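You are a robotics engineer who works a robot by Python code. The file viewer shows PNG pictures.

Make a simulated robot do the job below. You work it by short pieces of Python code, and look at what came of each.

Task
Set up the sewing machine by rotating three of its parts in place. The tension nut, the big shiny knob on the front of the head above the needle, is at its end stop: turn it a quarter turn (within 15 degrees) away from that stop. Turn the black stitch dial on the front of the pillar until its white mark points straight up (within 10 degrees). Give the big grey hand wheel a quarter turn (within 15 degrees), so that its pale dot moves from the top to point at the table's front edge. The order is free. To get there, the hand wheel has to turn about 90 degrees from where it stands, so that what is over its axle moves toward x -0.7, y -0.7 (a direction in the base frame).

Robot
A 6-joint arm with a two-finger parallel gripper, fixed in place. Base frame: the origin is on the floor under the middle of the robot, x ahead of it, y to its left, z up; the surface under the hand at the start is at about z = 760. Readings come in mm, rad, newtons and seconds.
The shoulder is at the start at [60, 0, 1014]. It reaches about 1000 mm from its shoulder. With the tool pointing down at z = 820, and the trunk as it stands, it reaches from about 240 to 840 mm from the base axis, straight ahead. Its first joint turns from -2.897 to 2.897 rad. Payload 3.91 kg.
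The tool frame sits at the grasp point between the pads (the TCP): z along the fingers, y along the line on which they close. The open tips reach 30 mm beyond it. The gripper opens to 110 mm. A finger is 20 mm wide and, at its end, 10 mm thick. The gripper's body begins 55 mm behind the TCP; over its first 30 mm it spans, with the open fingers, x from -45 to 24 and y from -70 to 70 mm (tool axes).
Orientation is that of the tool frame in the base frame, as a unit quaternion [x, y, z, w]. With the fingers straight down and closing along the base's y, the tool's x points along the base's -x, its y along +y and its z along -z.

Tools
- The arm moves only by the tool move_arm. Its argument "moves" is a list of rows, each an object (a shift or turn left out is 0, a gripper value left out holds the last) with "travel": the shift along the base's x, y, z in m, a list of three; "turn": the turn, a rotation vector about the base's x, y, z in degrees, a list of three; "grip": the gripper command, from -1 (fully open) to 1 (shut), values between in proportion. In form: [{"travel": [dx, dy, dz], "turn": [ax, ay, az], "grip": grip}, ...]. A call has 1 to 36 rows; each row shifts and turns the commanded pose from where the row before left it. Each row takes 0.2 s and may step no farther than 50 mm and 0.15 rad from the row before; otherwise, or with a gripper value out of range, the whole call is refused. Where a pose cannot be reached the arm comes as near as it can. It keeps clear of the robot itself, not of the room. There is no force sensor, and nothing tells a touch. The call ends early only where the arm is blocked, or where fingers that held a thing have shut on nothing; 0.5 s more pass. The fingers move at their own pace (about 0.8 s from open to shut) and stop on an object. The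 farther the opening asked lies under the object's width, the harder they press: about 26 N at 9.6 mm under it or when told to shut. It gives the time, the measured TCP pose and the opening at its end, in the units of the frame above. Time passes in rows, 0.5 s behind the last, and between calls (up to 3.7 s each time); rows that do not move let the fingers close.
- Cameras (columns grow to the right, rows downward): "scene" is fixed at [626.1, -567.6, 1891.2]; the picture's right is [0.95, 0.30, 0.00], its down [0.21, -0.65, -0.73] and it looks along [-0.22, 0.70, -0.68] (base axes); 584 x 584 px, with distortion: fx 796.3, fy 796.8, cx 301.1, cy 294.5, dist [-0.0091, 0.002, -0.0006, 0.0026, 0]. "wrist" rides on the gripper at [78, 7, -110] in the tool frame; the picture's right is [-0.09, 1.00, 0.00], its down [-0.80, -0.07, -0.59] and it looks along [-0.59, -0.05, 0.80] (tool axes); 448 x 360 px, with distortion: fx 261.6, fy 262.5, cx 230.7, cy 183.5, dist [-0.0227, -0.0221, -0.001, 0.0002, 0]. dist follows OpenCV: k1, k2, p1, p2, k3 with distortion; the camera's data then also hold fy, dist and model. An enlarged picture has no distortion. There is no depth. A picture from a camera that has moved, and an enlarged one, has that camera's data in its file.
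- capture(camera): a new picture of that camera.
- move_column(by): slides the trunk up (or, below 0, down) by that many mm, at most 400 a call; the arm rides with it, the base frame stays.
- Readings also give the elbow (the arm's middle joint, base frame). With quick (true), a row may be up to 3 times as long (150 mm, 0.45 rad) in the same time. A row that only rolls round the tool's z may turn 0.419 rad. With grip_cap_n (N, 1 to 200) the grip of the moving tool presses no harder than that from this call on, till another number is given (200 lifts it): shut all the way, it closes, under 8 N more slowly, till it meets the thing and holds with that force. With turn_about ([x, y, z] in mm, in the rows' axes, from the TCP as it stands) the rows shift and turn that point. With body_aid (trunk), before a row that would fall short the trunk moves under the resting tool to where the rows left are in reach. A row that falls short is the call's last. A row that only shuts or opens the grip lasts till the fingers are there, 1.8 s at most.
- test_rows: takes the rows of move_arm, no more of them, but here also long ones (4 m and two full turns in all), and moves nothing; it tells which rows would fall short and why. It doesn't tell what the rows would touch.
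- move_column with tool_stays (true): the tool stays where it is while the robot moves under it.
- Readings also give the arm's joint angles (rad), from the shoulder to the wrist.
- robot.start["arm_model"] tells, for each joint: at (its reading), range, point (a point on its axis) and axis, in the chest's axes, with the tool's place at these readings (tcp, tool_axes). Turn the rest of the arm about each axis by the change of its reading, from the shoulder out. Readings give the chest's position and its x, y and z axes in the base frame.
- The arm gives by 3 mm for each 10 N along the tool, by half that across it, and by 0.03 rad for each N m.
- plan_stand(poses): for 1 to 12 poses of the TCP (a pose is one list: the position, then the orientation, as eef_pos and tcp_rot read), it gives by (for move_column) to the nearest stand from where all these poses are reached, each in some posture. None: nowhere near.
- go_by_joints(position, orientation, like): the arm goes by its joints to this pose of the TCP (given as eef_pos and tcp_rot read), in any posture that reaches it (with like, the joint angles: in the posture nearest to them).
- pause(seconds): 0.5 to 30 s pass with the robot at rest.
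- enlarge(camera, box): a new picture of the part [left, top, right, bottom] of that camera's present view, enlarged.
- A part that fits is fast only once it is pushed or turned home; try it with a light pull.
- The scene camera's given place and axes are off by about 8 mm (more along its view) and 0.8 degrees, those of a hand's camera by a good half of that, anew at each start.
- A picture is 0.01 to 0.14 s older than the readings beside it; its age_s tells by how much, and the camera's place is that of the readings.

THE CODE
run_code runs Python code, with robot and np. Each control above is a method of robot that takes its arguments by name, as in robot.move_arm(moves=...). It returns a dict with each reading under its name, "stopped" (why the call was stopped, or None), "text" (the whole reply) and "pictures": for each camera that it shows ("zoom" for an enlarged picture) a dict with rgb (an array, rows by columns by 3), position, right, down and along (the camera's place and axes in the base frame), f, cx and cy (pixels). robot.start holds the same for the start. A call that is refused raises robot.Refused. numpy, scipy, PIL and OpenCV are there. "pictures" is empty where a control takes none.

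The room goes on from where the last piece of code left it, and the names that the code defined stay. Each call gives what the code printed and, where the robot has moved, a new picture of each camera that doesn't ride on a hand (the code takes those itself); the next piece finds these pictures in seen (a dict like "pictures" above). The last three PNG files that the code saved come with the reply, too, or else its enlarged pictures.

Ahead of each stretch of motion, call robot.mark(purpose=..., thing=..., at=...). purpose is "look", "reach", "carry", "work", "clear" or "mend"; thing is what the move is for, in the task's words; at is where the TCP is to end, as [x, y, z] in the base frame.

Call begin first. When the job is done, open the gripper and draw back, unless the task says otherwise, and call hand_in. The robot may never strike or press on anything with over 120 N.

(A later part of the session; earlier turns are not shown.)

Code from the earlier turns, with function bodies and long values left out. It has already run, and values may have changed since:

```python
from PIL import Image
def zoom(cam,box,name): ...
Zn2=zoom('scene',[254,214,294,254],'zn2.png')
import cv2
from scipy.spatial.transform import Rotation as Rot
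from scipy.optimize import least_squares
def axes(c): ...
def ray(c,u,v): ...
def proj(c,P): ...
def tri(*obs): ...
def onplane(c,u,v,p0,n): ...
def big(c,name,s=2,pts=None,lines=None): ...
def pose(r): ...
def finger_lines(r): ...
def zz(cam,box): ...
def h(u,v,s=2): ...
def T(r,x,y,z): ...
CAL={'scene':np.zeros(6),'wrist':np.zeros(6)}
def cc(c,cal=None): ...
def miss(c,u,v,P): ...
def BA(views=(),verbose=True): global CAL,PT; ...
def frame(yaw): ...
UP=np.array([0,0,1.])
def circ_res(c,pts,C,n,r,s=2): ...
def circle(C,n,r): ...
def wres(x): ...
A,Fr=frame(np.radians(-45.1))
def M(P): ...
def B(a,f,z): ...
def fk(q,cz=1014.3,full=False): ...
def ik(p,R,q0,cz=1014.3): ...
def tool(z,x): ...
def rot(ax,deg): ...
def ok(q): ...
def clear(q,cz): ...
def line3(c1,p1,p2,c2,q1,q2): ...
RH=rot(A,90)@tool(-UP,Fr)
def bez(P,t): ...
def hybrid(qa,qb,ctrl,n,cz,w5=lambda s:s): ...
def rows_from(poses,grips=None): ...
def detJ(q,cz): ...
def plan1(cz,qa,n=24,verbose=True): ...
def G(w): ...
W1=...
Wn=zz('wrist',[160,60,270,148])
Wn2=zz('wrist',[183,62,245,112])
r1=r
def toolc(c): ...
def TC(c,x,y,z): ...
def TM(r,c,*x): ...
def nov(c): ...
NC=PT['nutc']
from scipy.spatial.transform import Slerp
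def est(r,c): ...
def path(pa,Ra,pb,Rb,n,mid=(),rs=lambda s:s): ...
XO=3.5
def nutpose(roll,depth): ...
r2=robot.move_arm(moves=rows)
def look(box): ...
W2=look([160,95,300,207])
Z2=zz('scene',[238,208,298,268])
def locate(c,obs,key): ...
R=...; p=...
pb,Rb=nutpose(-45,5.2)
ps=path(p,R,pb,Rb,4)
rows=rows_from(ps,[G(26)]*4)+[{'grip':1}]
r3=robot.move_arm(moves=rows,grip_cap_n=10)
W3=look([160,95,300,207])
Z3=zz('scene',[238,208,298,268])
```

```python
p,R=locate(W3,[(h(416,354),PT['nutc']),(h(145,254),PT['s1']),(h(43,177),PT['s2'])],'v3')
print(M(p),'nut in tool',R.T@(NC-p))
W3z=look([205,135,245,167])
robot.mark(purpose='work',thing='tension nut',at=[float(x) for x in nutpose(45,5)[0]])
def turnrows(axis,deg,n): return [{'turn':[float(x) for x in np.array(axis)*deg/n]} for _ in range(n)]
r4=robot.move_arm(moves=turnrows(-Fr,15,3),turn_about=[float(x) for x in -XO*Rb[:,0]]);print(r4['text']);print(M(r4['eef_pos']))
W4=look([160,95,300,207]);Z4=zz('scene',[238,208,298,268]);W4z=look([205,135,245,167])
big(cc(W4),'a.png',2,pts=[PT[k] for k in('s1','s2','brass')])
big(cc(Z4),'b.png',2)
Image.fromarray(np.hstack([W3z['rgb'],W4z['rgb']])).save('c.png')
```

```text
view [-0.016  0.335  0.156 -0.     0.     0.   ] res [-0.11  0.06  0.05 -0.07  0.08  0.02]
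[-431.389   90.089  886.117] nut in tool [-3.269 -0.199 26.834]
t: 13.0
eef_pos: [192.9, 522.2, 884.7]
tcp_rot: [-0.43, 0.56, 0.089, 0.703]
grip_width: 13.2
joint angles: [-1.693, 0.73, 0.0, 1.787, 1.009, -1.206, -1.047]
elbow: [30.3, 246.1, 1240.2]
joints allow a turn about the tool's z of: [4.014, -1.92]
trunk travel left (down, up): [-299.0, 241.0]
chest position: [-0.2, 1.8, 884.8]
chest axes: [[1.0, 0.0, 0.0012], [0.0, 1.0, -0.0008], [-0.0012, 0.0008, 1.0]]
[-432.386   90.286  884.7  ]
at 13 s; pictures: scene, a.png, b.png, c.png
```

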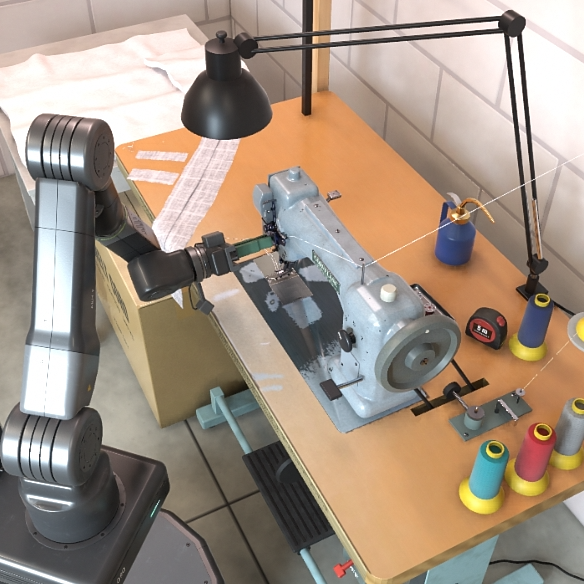

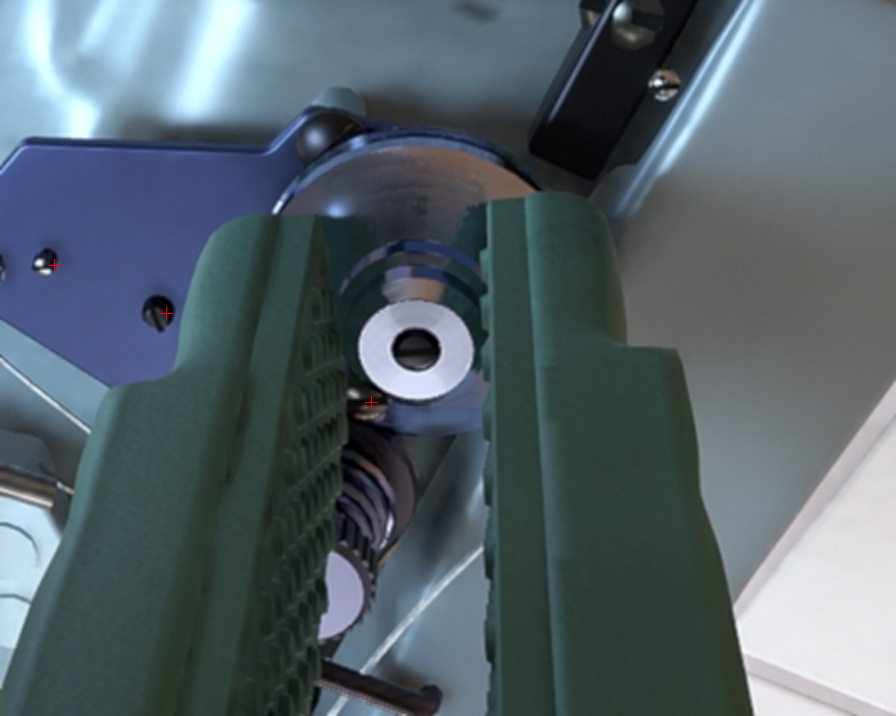

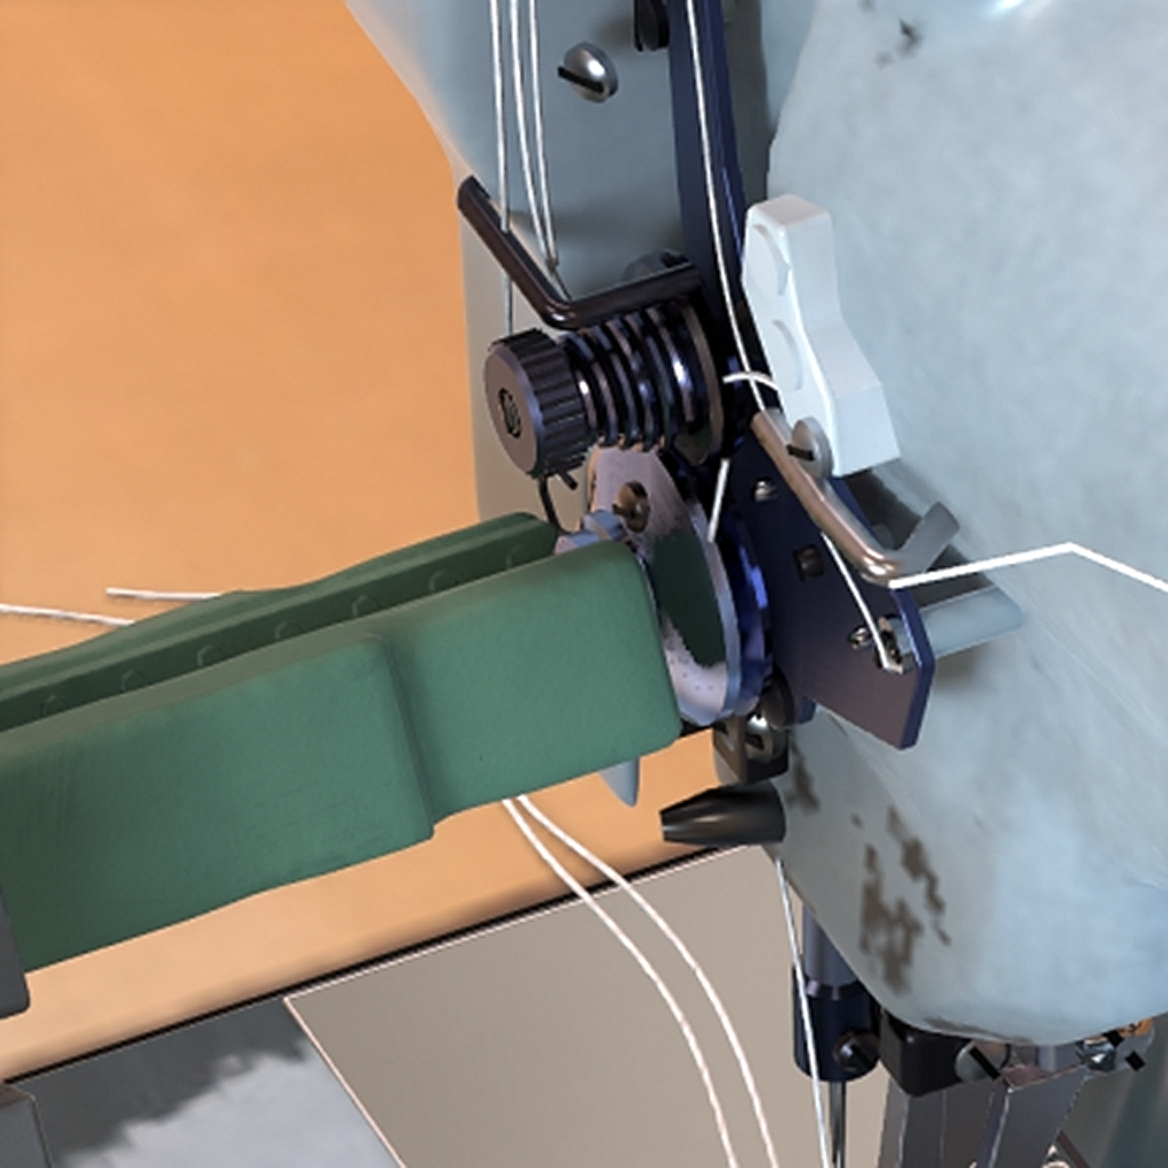

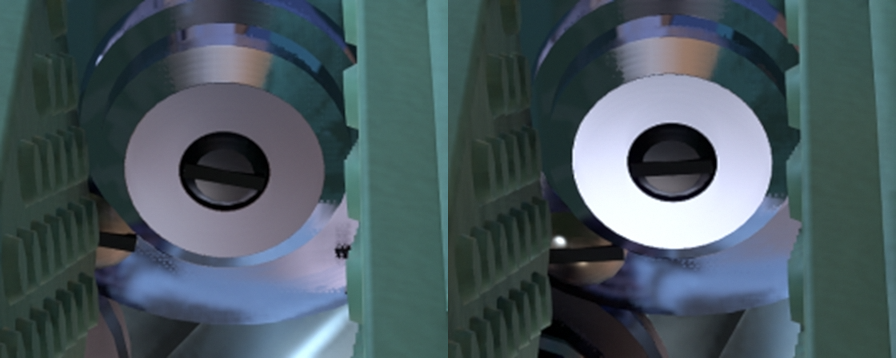

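```python
R4=nutpose(-30,5)[1]
robot.mark(purpose='work',thing='tension nut',at=[float(x) for x in nutpose(-45,5)[0]])
r5=robot.move_arm(moves=turnrows(-Fr,-15,3),turn_about=[float(x) for x in -XO*R4[:,0]]);print(r5['text']);print(M(r5['eef_pos']))
W5=look([160,95,300,207]);Z5=zz('scene',[238,208,298,268]);W5z=look([205,135,245,167])
big(cc(W5),'a.png',2,pts=[PT[k] for k in('s1','s2','brass')])
big(cc(Z5),'b.png',2)
Image.fromarray(np.hstack([W3z['rgb'],W4z['rgb'],W5z['rgb']])).save('c.png')
```

```text
t: 14.4
eef_pos: [193.5, 520.1, 886.3]
tcp_rot: [-0.498, 0.502, -0.001, 0.707]
grip_width: 13.0
joint angles: [-1.693, 0.726, 0.0, 1.789, 1.014, -1.204, -1.304]
elbow: [29.9, 244.1, 1240.6]
joints allow a turn about the tool's z of: [4.189, -1.571]
trunk travel left (down, up): [-299.0, 241.0]
chest position: [-0.2, 1.9, 884.7]
chest axes: [[1.0, 0.0, 0.0011], [0.0, 1.0, -0.0008], [-0.0011, 0.0008, 1.0]]
[-430.475   91.343  886.3  ]
at 14 s; pictures: scene, a.png, b.png, c.png
```

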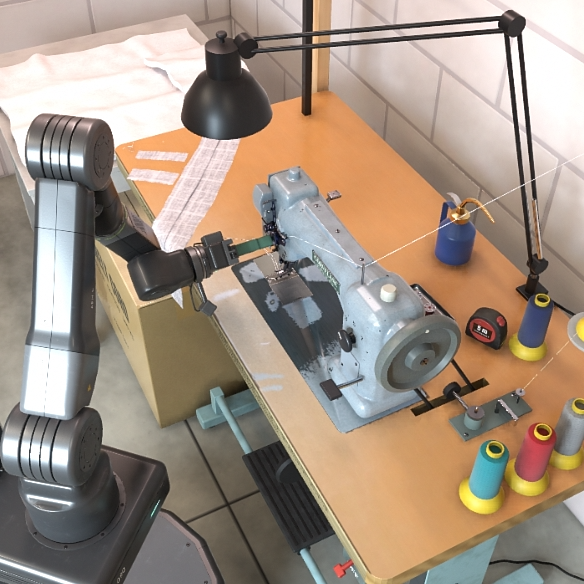

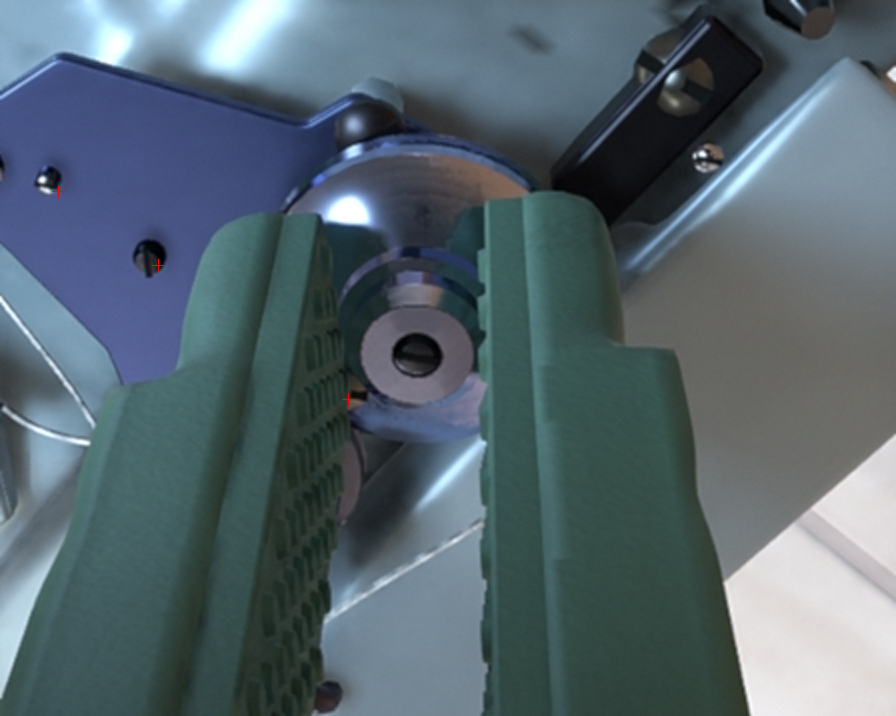

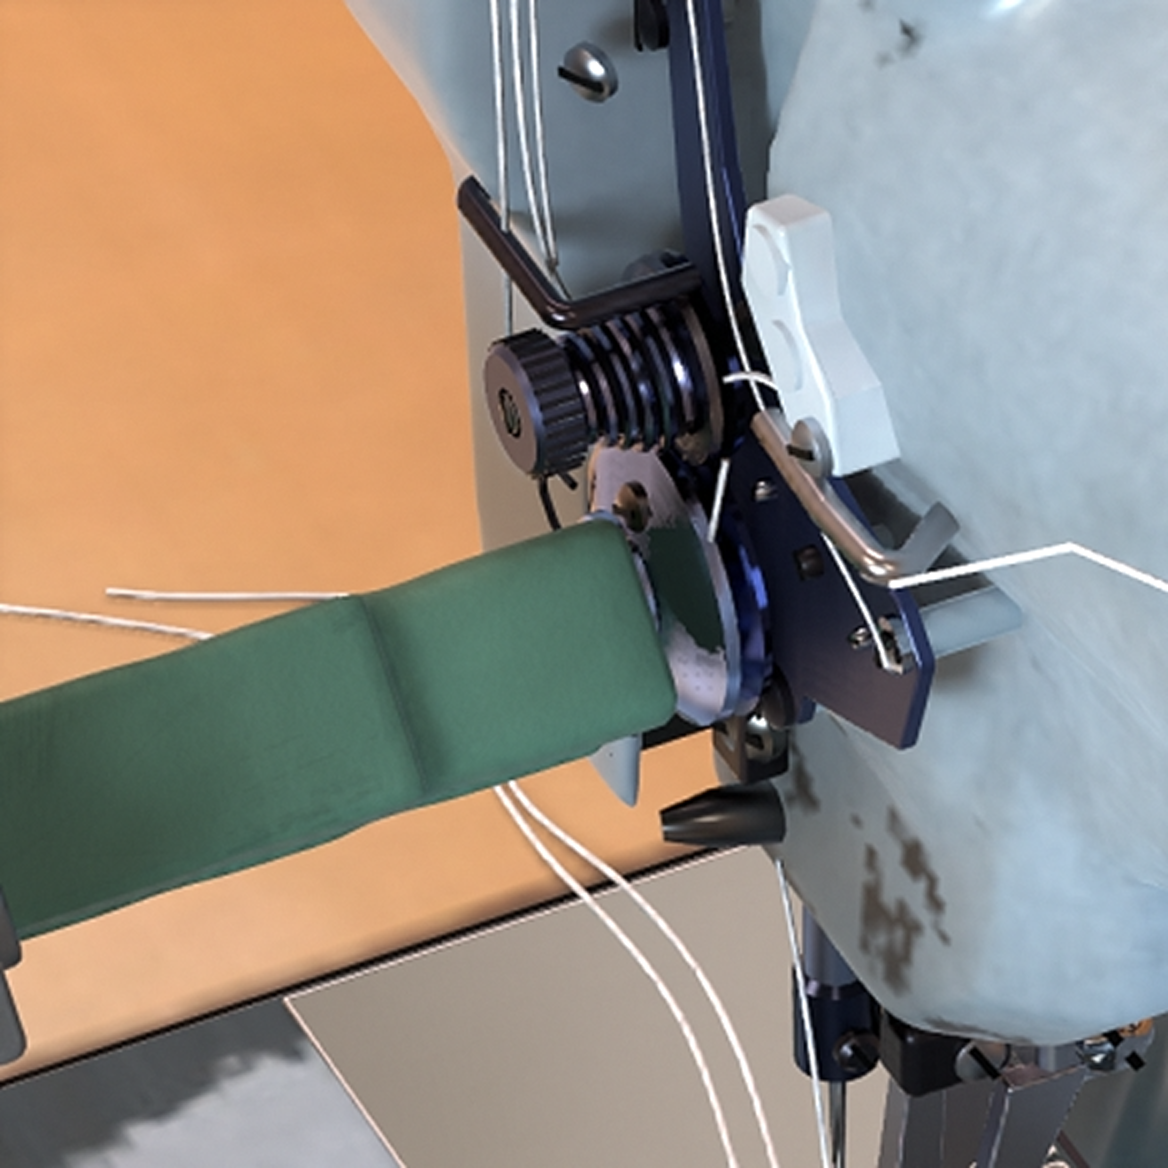

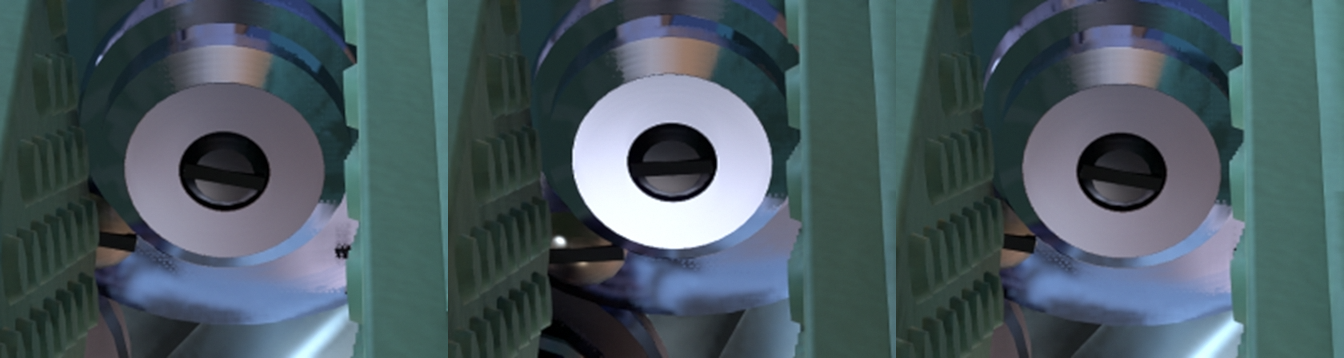

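```python
from scipy.ndimage import map_coordinates,gaussian_filter1d
import matplotlib; matplotlib.use('Agg')
import matplotlib.pyplot as plt
def outline(c,uv,r0_,r1_,depth=0):
    d=cc(nov(c));C=onplane(d,*uv,NC,Fr)-depth*Fr
    th=np.radians(np.arange(720)/2);rr=np.linspace(r0_,r1_,121)
    P=C+rr[None,:,None]*(np.cos(th)[:,None,None]*UP+np.sin(th)[:,None,None]*A)
    q=proj(d,P.reshape(-1,3));im=np.stack([map_coordinates(c['rgb'][...,k].astype(float),[q[:,1],q[:,0]],order=3).reshape(720,121) for k in range(3)],-1)
    g=(gaussian_filter1d(im,3,axis=1,order=1)**2).sum(-1);i=g.argmax(1);out=[]
    for k in range(720):
        lo,hi=max(0,i[k]-8),min(121,i[k]+9);w_=g[k,lo:hi]**2;out.append((rr[lo:hi]*w_).sum()/w_.sum())
    out=np.array(out);out=np.clip(out-gaussian_filter1d(out,20,mode='wrap'),-.05,.05)
    return th,out,im
fig,ax=plt.subplots(4,2,figsize=(14,10))
for k,(c,uv) in enumerate(((Wn2,h(435,438)),(W3z,(224,170)),(W4z,(224,161)),(W5z,(225,171)))):
    th,o,im=outline(c,uv,4.6,5.7);Ft=np.fft.rfft(o)/360
    ax[k,0].plot(np.degrees(th),o);ax[k,1].plot(np.abs(Ft[:100]))
    top=np.argsort(-np.abs(Ft[12:100]))[:4]+12
    print([(int(n),round(abs(Ft[n]),4),round(float(np.degrees(-np.angle(Ft[n]))/n),2)) for n in top])
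plt.savefig('a.png',dpi=80)
cr=lambda z:cv2.resize(z['rgb'][225:345,255:375],None,fx=4,fy=4,interpolation=cv2.INTER_CUBIC)
Image.fromarray(np.hstack([cr(Z2),cr(Z4),cr(Z5)])).save('b.png')
```

```text
Traceback (most recent call last):
  File "code28", line 2, in <module>
    import matplotlib; matplotlib.use('Agg')
    ^^^^^^^^^^^^^^^^^
ModuleNotFoundError: No module named 'matplotlib'
at 14 s; pictures: none, as the robot has not moved
```

```python
def outline(c,uv,r0_,r1_,depth=0):
    d=cc(nov(c));C=onplane(d,*uv,NC,Fr)-depth*Fr
    th=np.radians(np.arange(720)/2);rr=np.linspace(r0_,r1_,121)
    P=C+rr[None,:,None]*(np.cos(th)[:,None,None]*UP+np.sin(th)[:,None,None]*A)
    q=proj(d,P.reshape(-1,3));im=np.stack([map_coordinates(c['rgb'][...,k].astype(float),[q[:,1],q[:,0]],order=3).reshape(720,121) for k in range(3)],-1)
    g=(gaussian_filter1d(im,3,axis=1,order=1)**2).sum(-1);i=g.argmax(1);out=[]
    for k in range(720):
        lo,hi=max(0,i[k]-12),min(121,i[k]+13);w_=g[k,lo:hi]**2;out.append((rr[lo:hi]*w_).sum()/w_.sum())
    out=np.array(out);out=np.clip(out-gaussian_filter1d(out,20,mode='wrap'),-.05,.05)
    return th,out,im
ims=[]
for k,(c,uv) in enumerate(((Wn2,h(435,438)),(W3z,(224,170)),(W4z,(224,161)),(W5z,(225,171)))):
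    th,o,im=outline(c,uv,4.6,5.7);Ft=np.fft.rfft(o)/360;ims.append(np.clip(im,0,255).astype(np.uint8).transpose(1,0,2))
    top=np.argsort(-np.abs(Ft[12:100]))[:4]+12
    print([(int(n),round(float(abs(Ft[n])),4),round(float(np.degrees(-np.angle(Ft[n]))/n),2)) for n in top])
Image.fromarray(np.vstack(ims)).resize((1440,968)).save('a.png')
cr=lambda z:cv2.resize(z['rgb'][225:345,255:375],None,fx=4,fy=4,interpolation=cv2.INTER_CUBIC)
Image.fromarray(np.hstack([cr(Z2),cr(Z4),cr(Z5)])).save('b.png')
```

```text
[(13, 0.0117, 1.89), (18, 0.0114, 3.43), (22, 0.0088, 1.73), (31, 0.0078, -2.1)]
[(14, 0.0071, -0.63), (12, 0.007, 6.42), (15, 0.0057, 10.53), (40, 0.0057, -0.12)]
[(40, 0.0061, 0.09), (39, 0.0044, -3.73), (85, 0.0025, -0.58), (37, 0.0023, -2.19)]
[(14, 0.0136, -2.09), (15, 0.0113, 10.86), (18, 0.0078, 9.16), (19, 0.0072, -0.13)]
at 14 s; pictures: a.png, b.png
```

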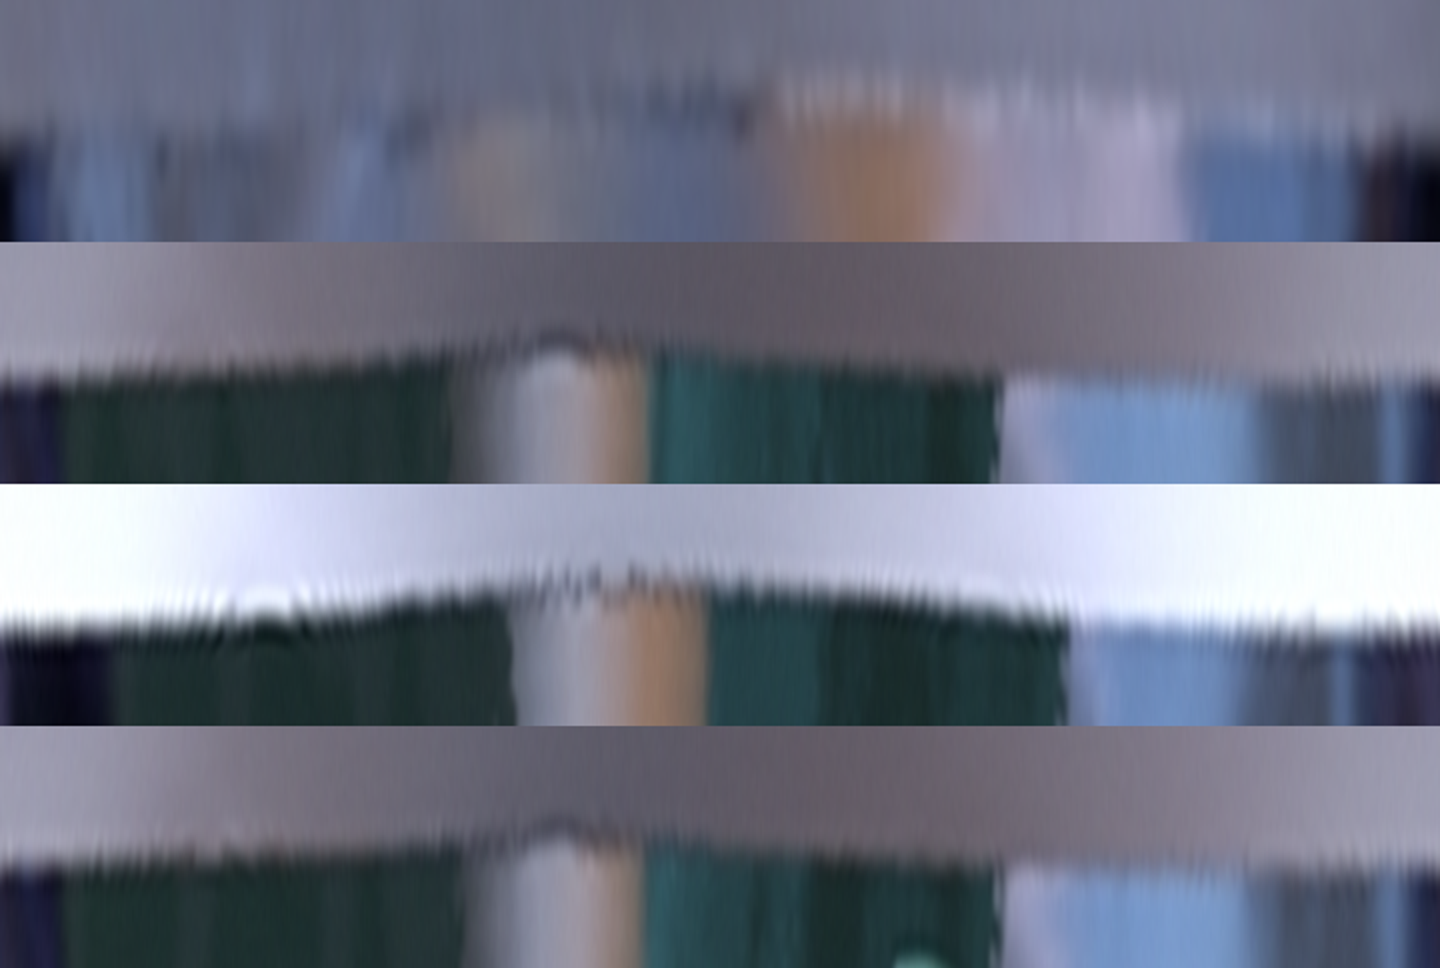

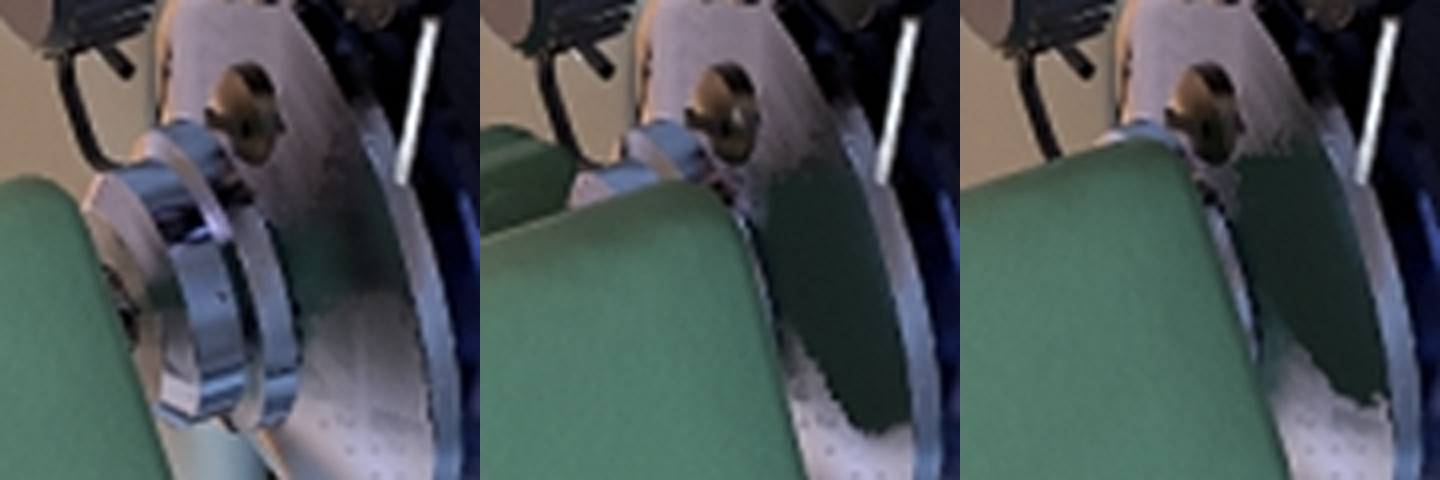

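```python
def phase40(c,uv):
    th,o,im=outline(c,uv,4.6,5.7)
    o=o-gaussian_filter1d(o,8,mode='wrap');good=gaussian_filter1d(np.abs(o),6,mode='wrap')<.014
    z=(o*good*np.exp(-40j*th)).sum()/good.sum()*2
    return round(abs(z),4),round(np.degrees(-np.angle(z))/40,2),good.mean().round(2)
for c,uv in ((W3z,(224,170)),(W4z,(224,161)),(W5z,(225,171))): print(phase40(c,uv))
W5y=look([210,138,240,162]);print(phase40(W5y,proj(W5y,onplane(W5z,225,171,NC,Fr))[0]))
def slot(c,uv):
    d=cc(nov(c));C=onplane(d,*uv,NC,Fr);g=c['rgb'].astype(float).mean(2);best=[]
    for t in np.radians(np.arange(0,180,.5)):
        e=np.cos(t)*UP+np.sin(t)*A;n=np.cross(e,Fr);s_=np.linspace(-1.3,1.3,27);o=np.linspace(-.9,.9,61)
        P=C+s_[:,None,None]*e+o[None,:,None]*n;q=proj(d,P.reshape(-1,3));pr=map_coordinates(g,[q[:,1],q[:,0]],order=1).reshape(27,61).mean(0)
        best.append((np.diff(pr)**2).sum())
    return np.argmax(gaussian_filter1d(best,2,mode='wrap'))/2
print([slot(c,uv) for c,uv in ((Wn2,h(435,440)),(W3z,(224,170)),(W4z,(224,161)),(W5z,(225,171)))])
big(W5y,'a.png',2)
```

```text
(np.float64(0.0056), np.float64(0.35), np.float64(0.9))
(np.float64(0.0048), np.float64(-0.09), np.float64(0.92))
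(np.float64(0.0053), np.float64(-0.03), np.float64(0.78))
(np.float64(0.004), np.float64(0.03), np.float64(0.84))
[np.float64(60.0), np.float64(60.5), np.float64(60.5), np.float64(60.5)]
at 14 s; pictures: a.png
```

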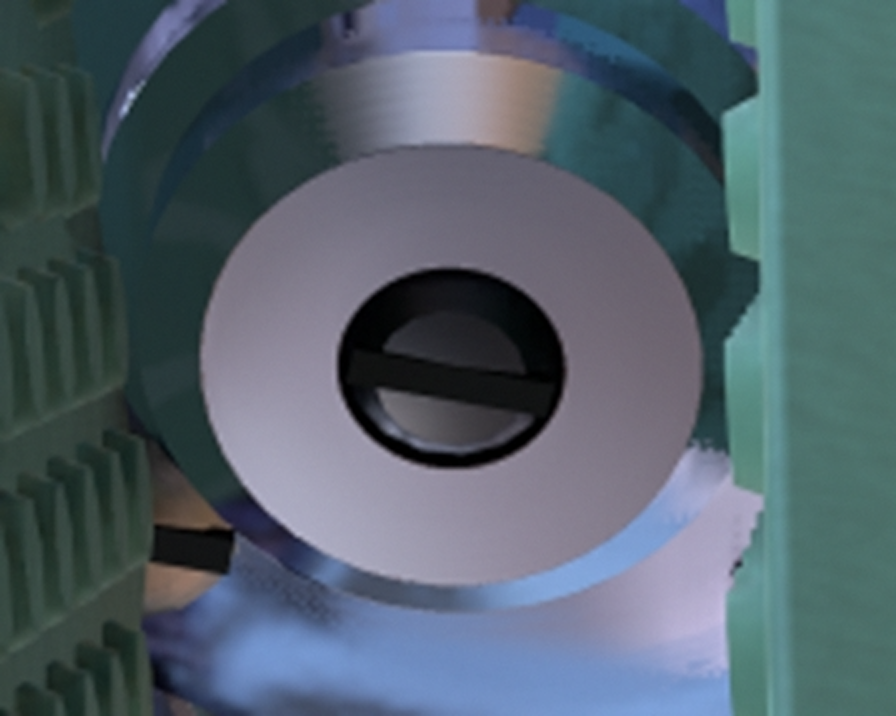

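```python
robot.mark(purpose='mend',thing='tension nut',at=[float(x) for x in nutpose(-45,6)[0]])
rows=[{'grip':G(21),'travel':[float(x) for x in -Fr*.0009]},{'grip':G(21)},{'grip':G(21)},{'grip':G(21)},{'grip':1}]
r6=robot.move_arm(moves=rows,grip_cap_n=24);print(r6['text']);print(M(r6['eef_pos']))
W6=look([160,95,300,207]);Z6=zz('scene',[238,208,298,268]);W6z=look([205,140,245,172])
big(cc(W6),'a.png',2,pts=[PT[k] for k in('s1','s2','brass')])
big(cc(Z6),'b.png',2)
Image.fromarray(W6z['rgb']).save('c.png')
```

```text
t: 16.4
eef_pos: [193.4, 522.0, 886.6]
tcp_rot: [-0.501, 0.501, -0.004, 0.706]
grip_width: 13.8
joint angles: [-1.691, 0.724, 0.0, 1.785, 1.014, -1.197, -1.316]
elbow: [31.3, 244.0, 1239.6]
joints allow a turn about the tool's z of: [4.189, -1.571]
trunk travel left (down, up): [-299.0, 241.0]
chest position: [-0.2, 1.6, 884.9]
chest axes: [[1.0, -0.0003, 0.0012], [0.0003, 1.0, -0.0006], [-0.0012, 0.0006, 1.0]]
[-431.891   90.073  886.6  ]
at 16 s; pictures: scene, a.png, b.png, c.png
```

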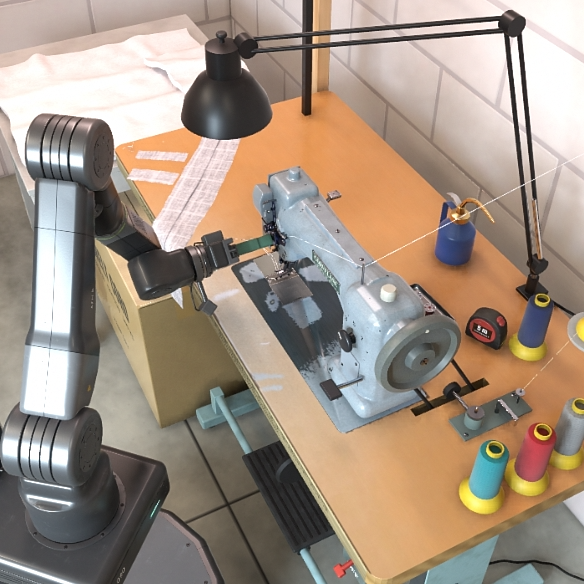

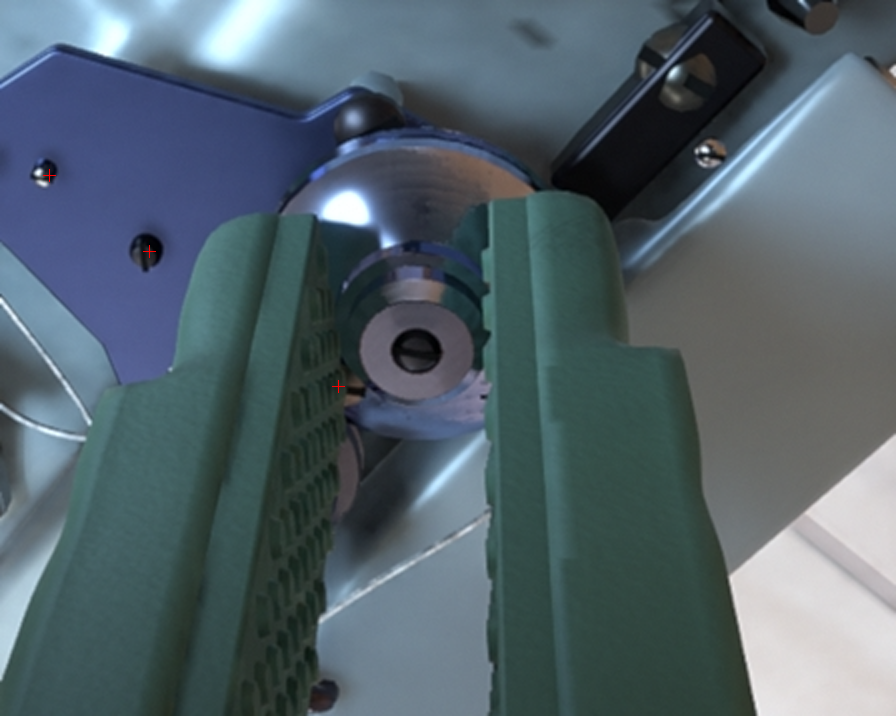

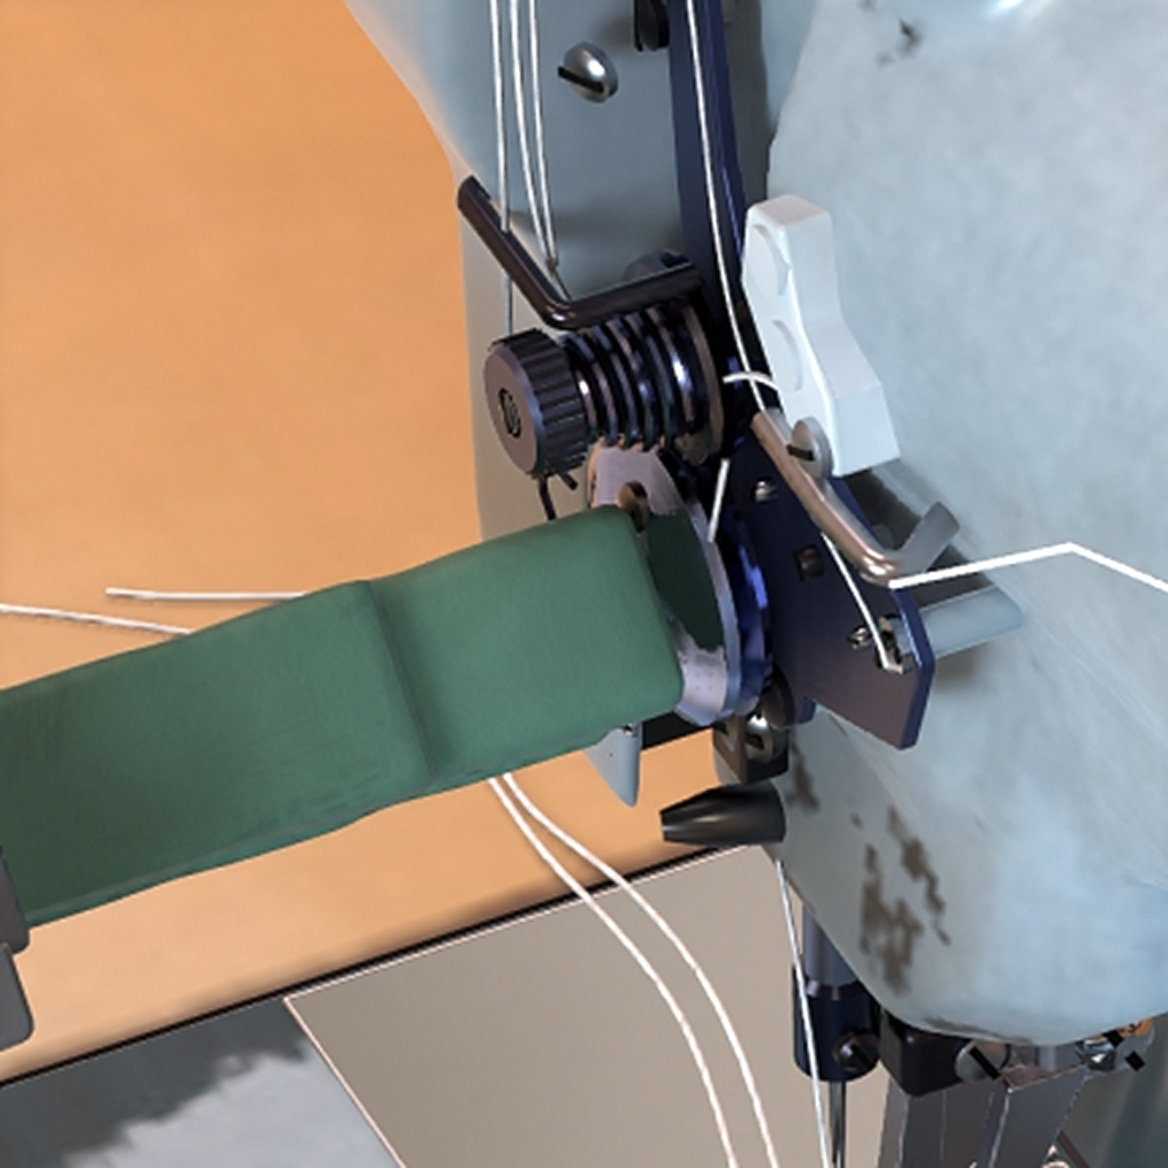

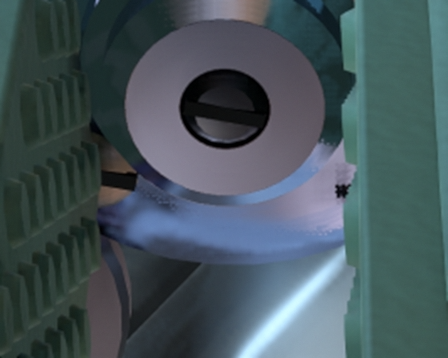

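```python
def centre(c):
    g=c['rgb'].astype(float).mean(2);k=np.zeros((121,121),np.float32)
    cv2.ellipse(k,(60,60),(58,52),0,0,360,1,-1);cv2.ellipse(k,(60,60),(45,40),0,0,360,-1,-1);k[k>0]/=(k>0).sum();k[k<0]/=(k<0).sum()
    s=cv2.filter2D(np.log(g+10),-1,k);s[:,:150]=-9;s[:,300:]=-9;v,u=np.unravel_index(s.argmax(),s.shape);return (u,v)
print('before',centre(W6z),slot(W6z,centre(W6z)))
robot.mark(purpose='work',thing='tension nut',at=[float(x) for x in nutpose(-35,4)[0]])
r7=robot.move_arm(moves=turnrows(-Fr,11,2),turn_about=[float(x) for x in -XO*Rb[:,0]]);print(r7['text']);print(M(r7['eef_pos']))
W7=look([160,95,300,207]);Z7=zz('scene',[238,208,298,268]);W7z=look([205,135,245,167])
print('after',centre(W7z),slot(W7z,centre(W7z)),phase40(W7z,centre(W7z)))
big(cc(W7),'a.png',2,pts=[PT[k] for k in('s1','s2','brass')])
big(cc(Z7),'b.png',2)
Image.fromarray(W7z['rgb']).save('c.png')
```

```text
before (np.int64(224), np.int64(108)) 60.5
t: 17.2
eef_pos: [193.6, 520.1, 886.3]
tcp_rot: [-0.45, 0.544, 0.063, 0.706]
grip_width: 13.3
joint angles: [-1.695, 0.73, 0.0, 1.785, 1.011, -1.208, -1.122]
elbow: [29.5, 243.1, 1238.9]
joints allow a turn about the tool's z of: [4.014, -1.745]
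trunk travel left (down, up): [-299.0, 241.0]
chest position: [-0.3, 1.5, 884.8]
chest axes: [[1.0, 0.0, 0.0012], [0.0, 1.0, -0.0003], [-0.0012, 0.0003, 1.0]]
[-430.404   91.272  886.3  ]
after (np.int64(223), np.int64(156)) 60.5 (np.float64(0.0068), np.float64(0.41), np.float64(0.92))
at 17 s; pictures: scene, a.png, b.png, c.png
```

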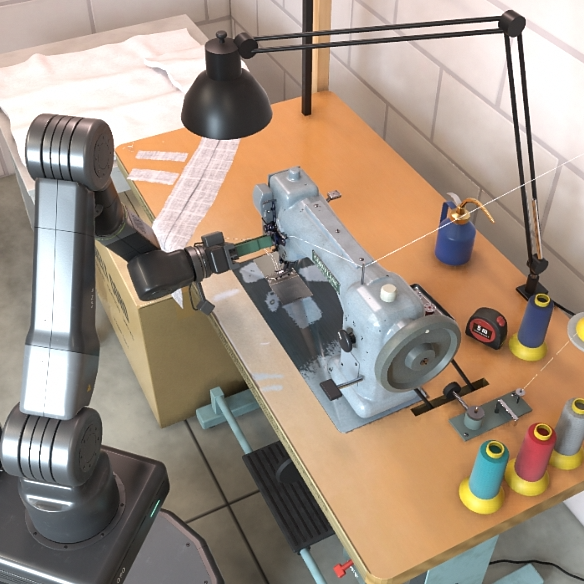

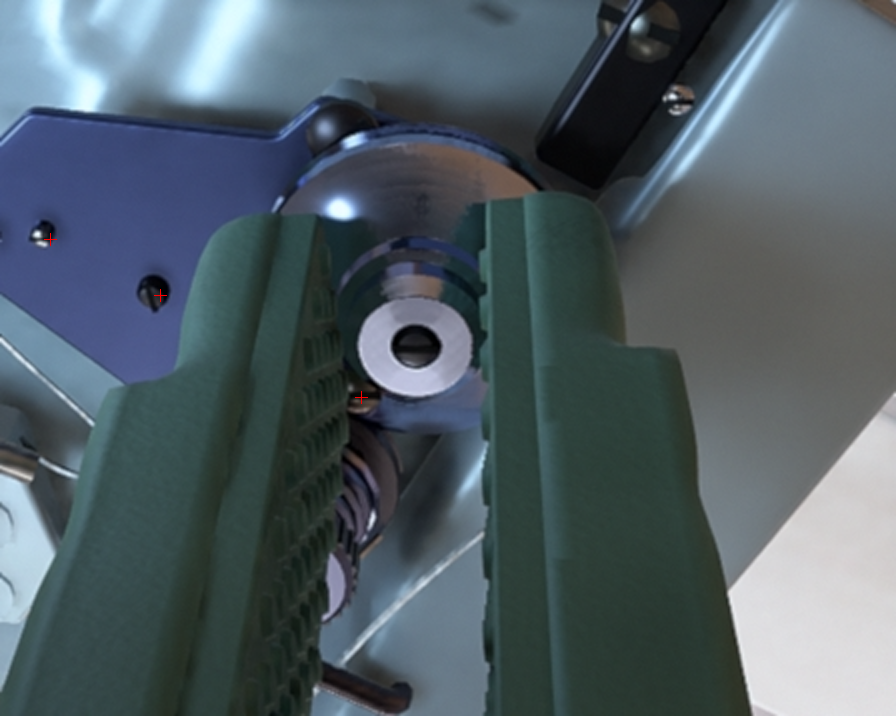

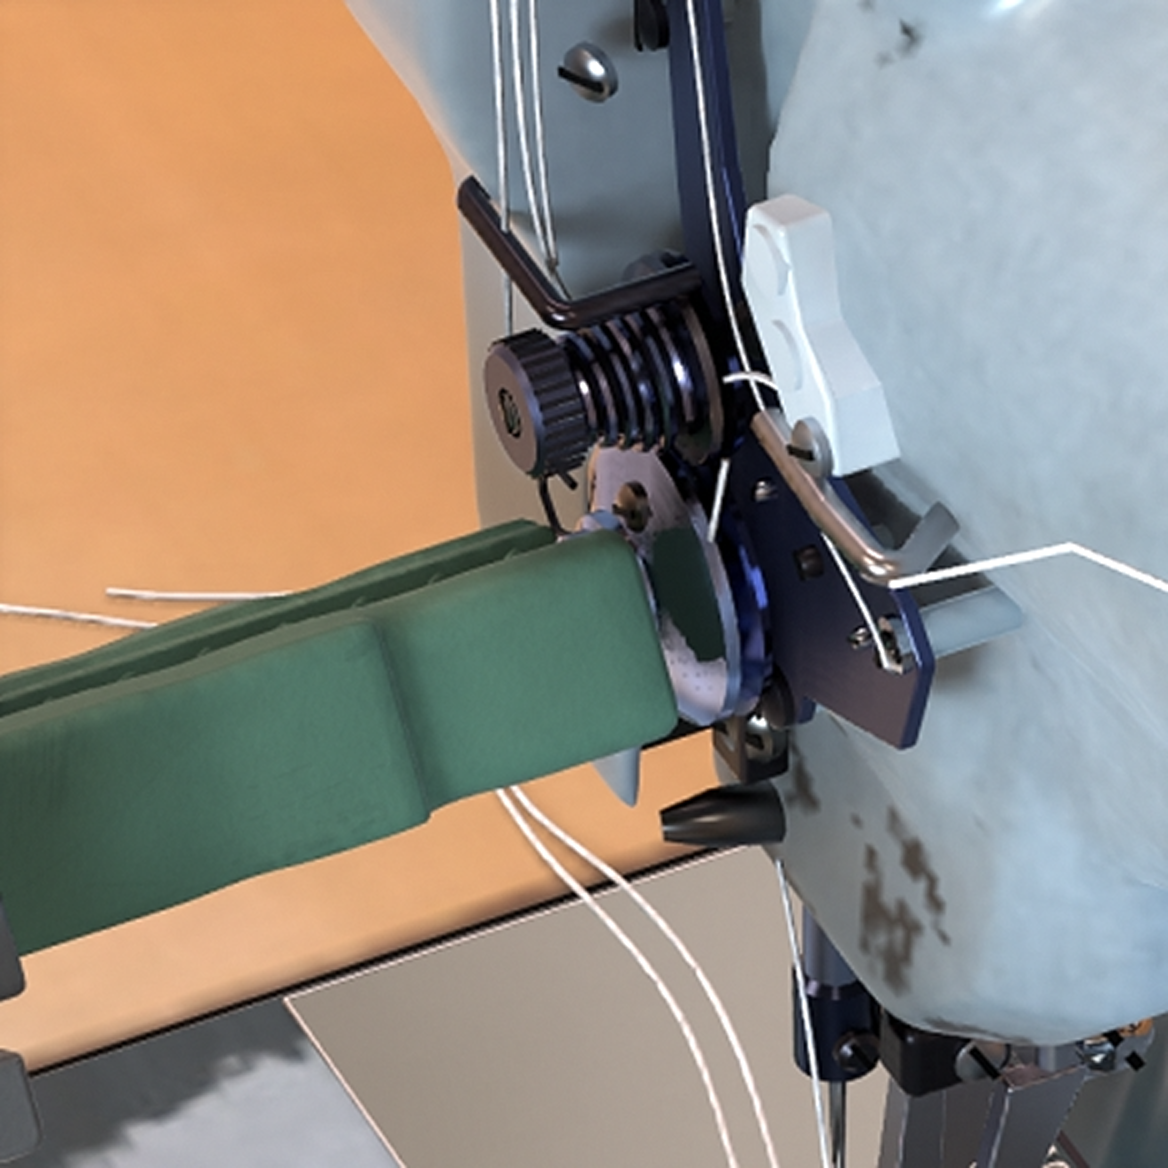

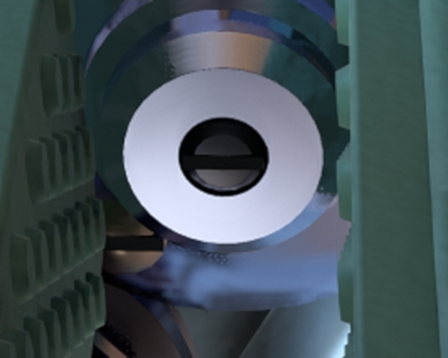

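```python
robot.mark(purpose='work',thing='tension nut',at=[float(x) for x in nutpose(-47,4)[0]])
r8=robot.move_arm(moves=turnrows(-Fr,-13,2),turn_about=[float(x) for x in -XO*nutpose(-34,4)[1][:,0]]);print(r8['text']);print(M(r8['eef_pos']))
W8=look([160,95,300,207]);Z8=zz('scene',[238,208,298,268]);W8z=look([205,135,245,167])
print('after',centre(W8z),slot(W8z,centre(W8z)),phase40(W8z,centre(W8z)))
big(cc(W8),'a.png',2,pts=[PT[k] for k in('s1','s2','brass')])
big(cc(Z8),'b.png',2)
Image.fromarray(W8z['rgb']).save('c.png')
```

```text
t: 18.0
eef_pos: [193.1, 520.0, 886.4]
tcp_rot: [-0.502, 0.496, -0.011, 0.709]
grip_width: 12.6
joint angles: [-1.695, 0.728, 0.0, 1.787, 1.014, -1.208, -1.326]
elbow: [29.5, 243.1, 1238.9]
joints allow a turn about the tool's z of: [4.363, -1.571]
trunk travel left (down, up): [-299.0, 241.0]
chest position: [-0.4, 1.5, 884.8]
chest axes: [[1.0, 0.0001, 0.0014], [-0.0001, 1.0, -0.0004], [-0.0014, 0.0004, 1.0]]
[-430.687   91.697  886.4  ]
after (np.int64(224), np.int64(158)) 60.5 (np.float64(0.005), np.float64(0.06), np.float64(0.83))
at 18 s; pictures: scene, a.png, b.png, c.png
```

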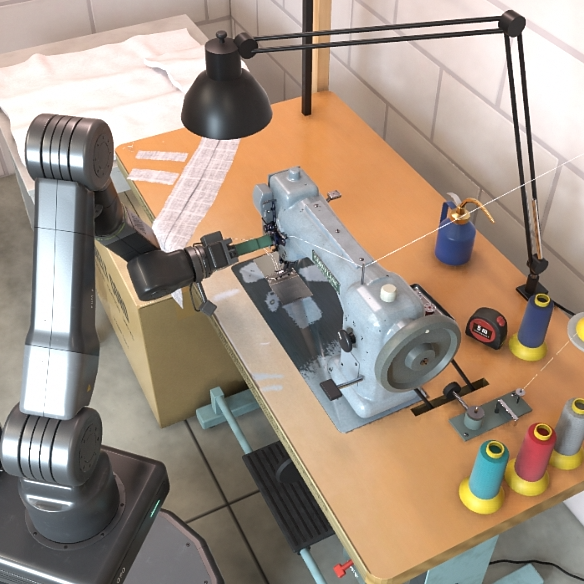

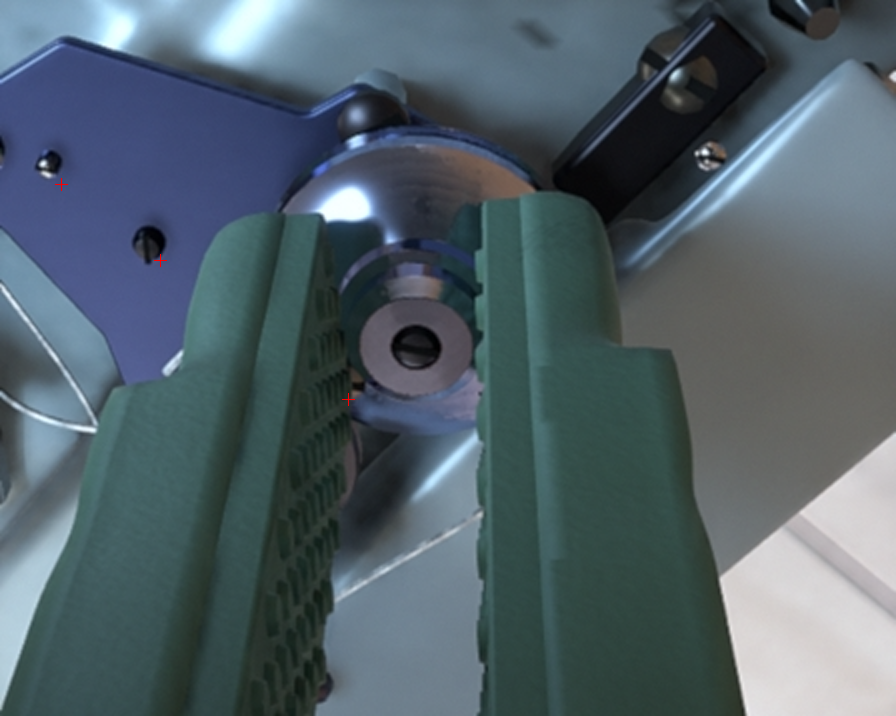

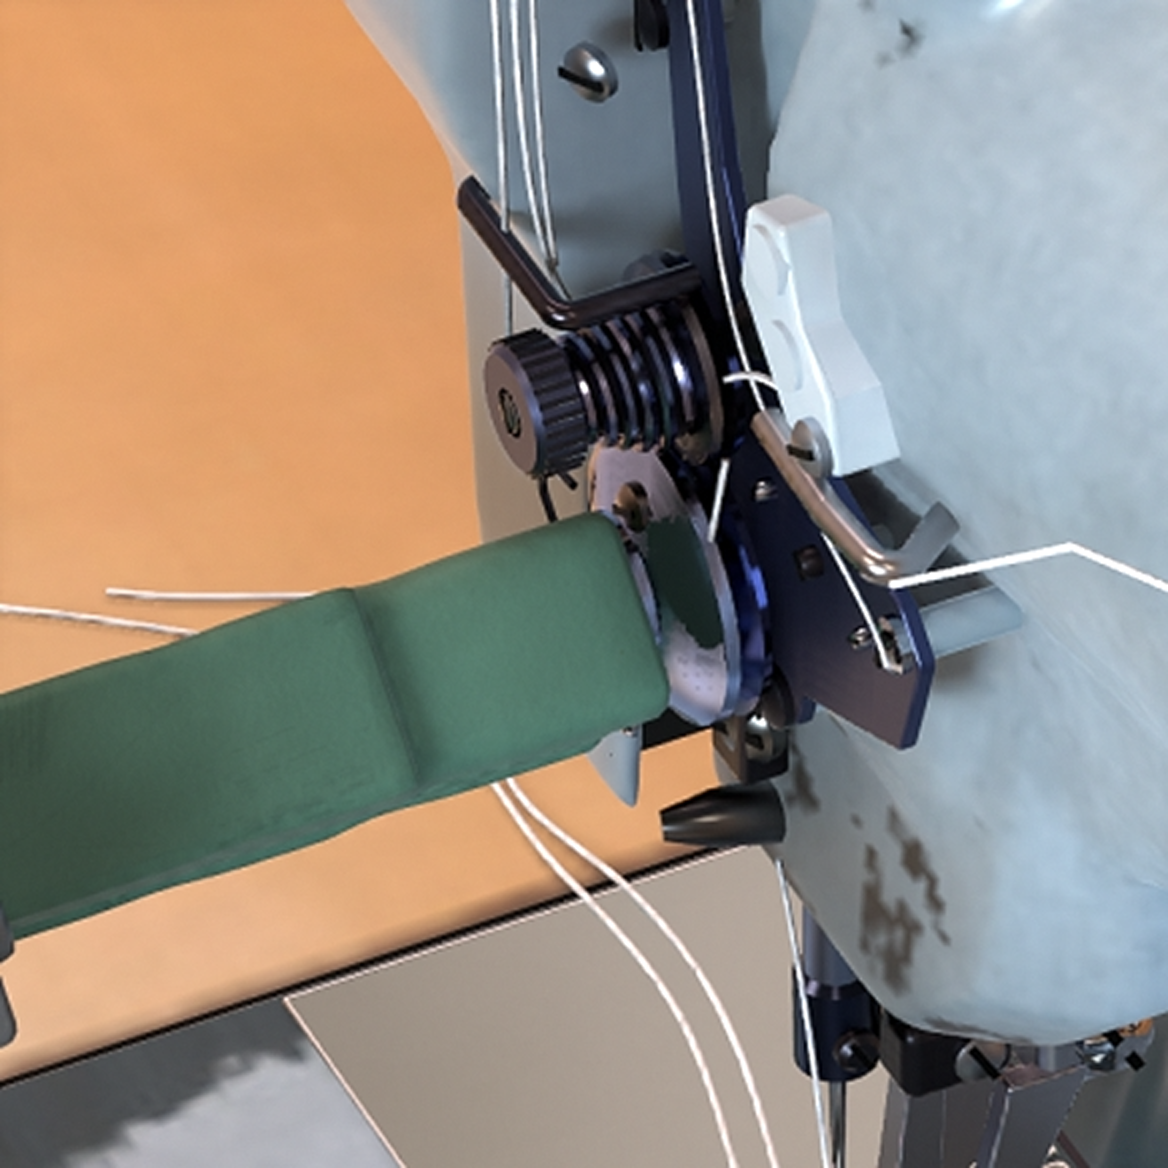

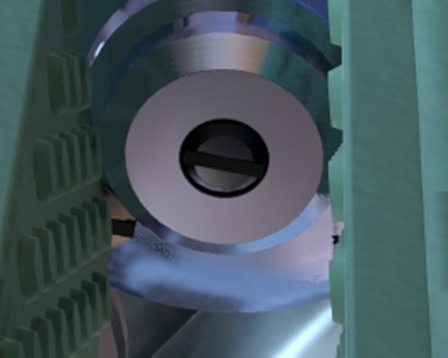

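```python
Zu=zz('scene',[256,218,284,246])
UC=PT['upc'].copy()
L=[circle(UC-Fr*d,Fr,r_) for d,r_ in ((0.5,6.4),(1.1,7.2),(5.6,7.2))]
g1_=tri((cc(Zn2),185,147),(cc(Wn),*h(455,628)))[0];print(M(UC),M(g1_))
big(cc(Zu),'a.png',2,lines=L,pts=[g1_,UC]);big(cc(Wn),'b.png',2,lines=L,pts=[g1_,UC]);big(cc(W2),'c.png',2,lines=L,pts=[g1_,UC,B(-453.3,63.5,927.2)])
```

```text
[-433.85    68.562  915.045] [-431.598   63.857  927.152]
at 18 s; pictures: a.png, b.png, c.png
```

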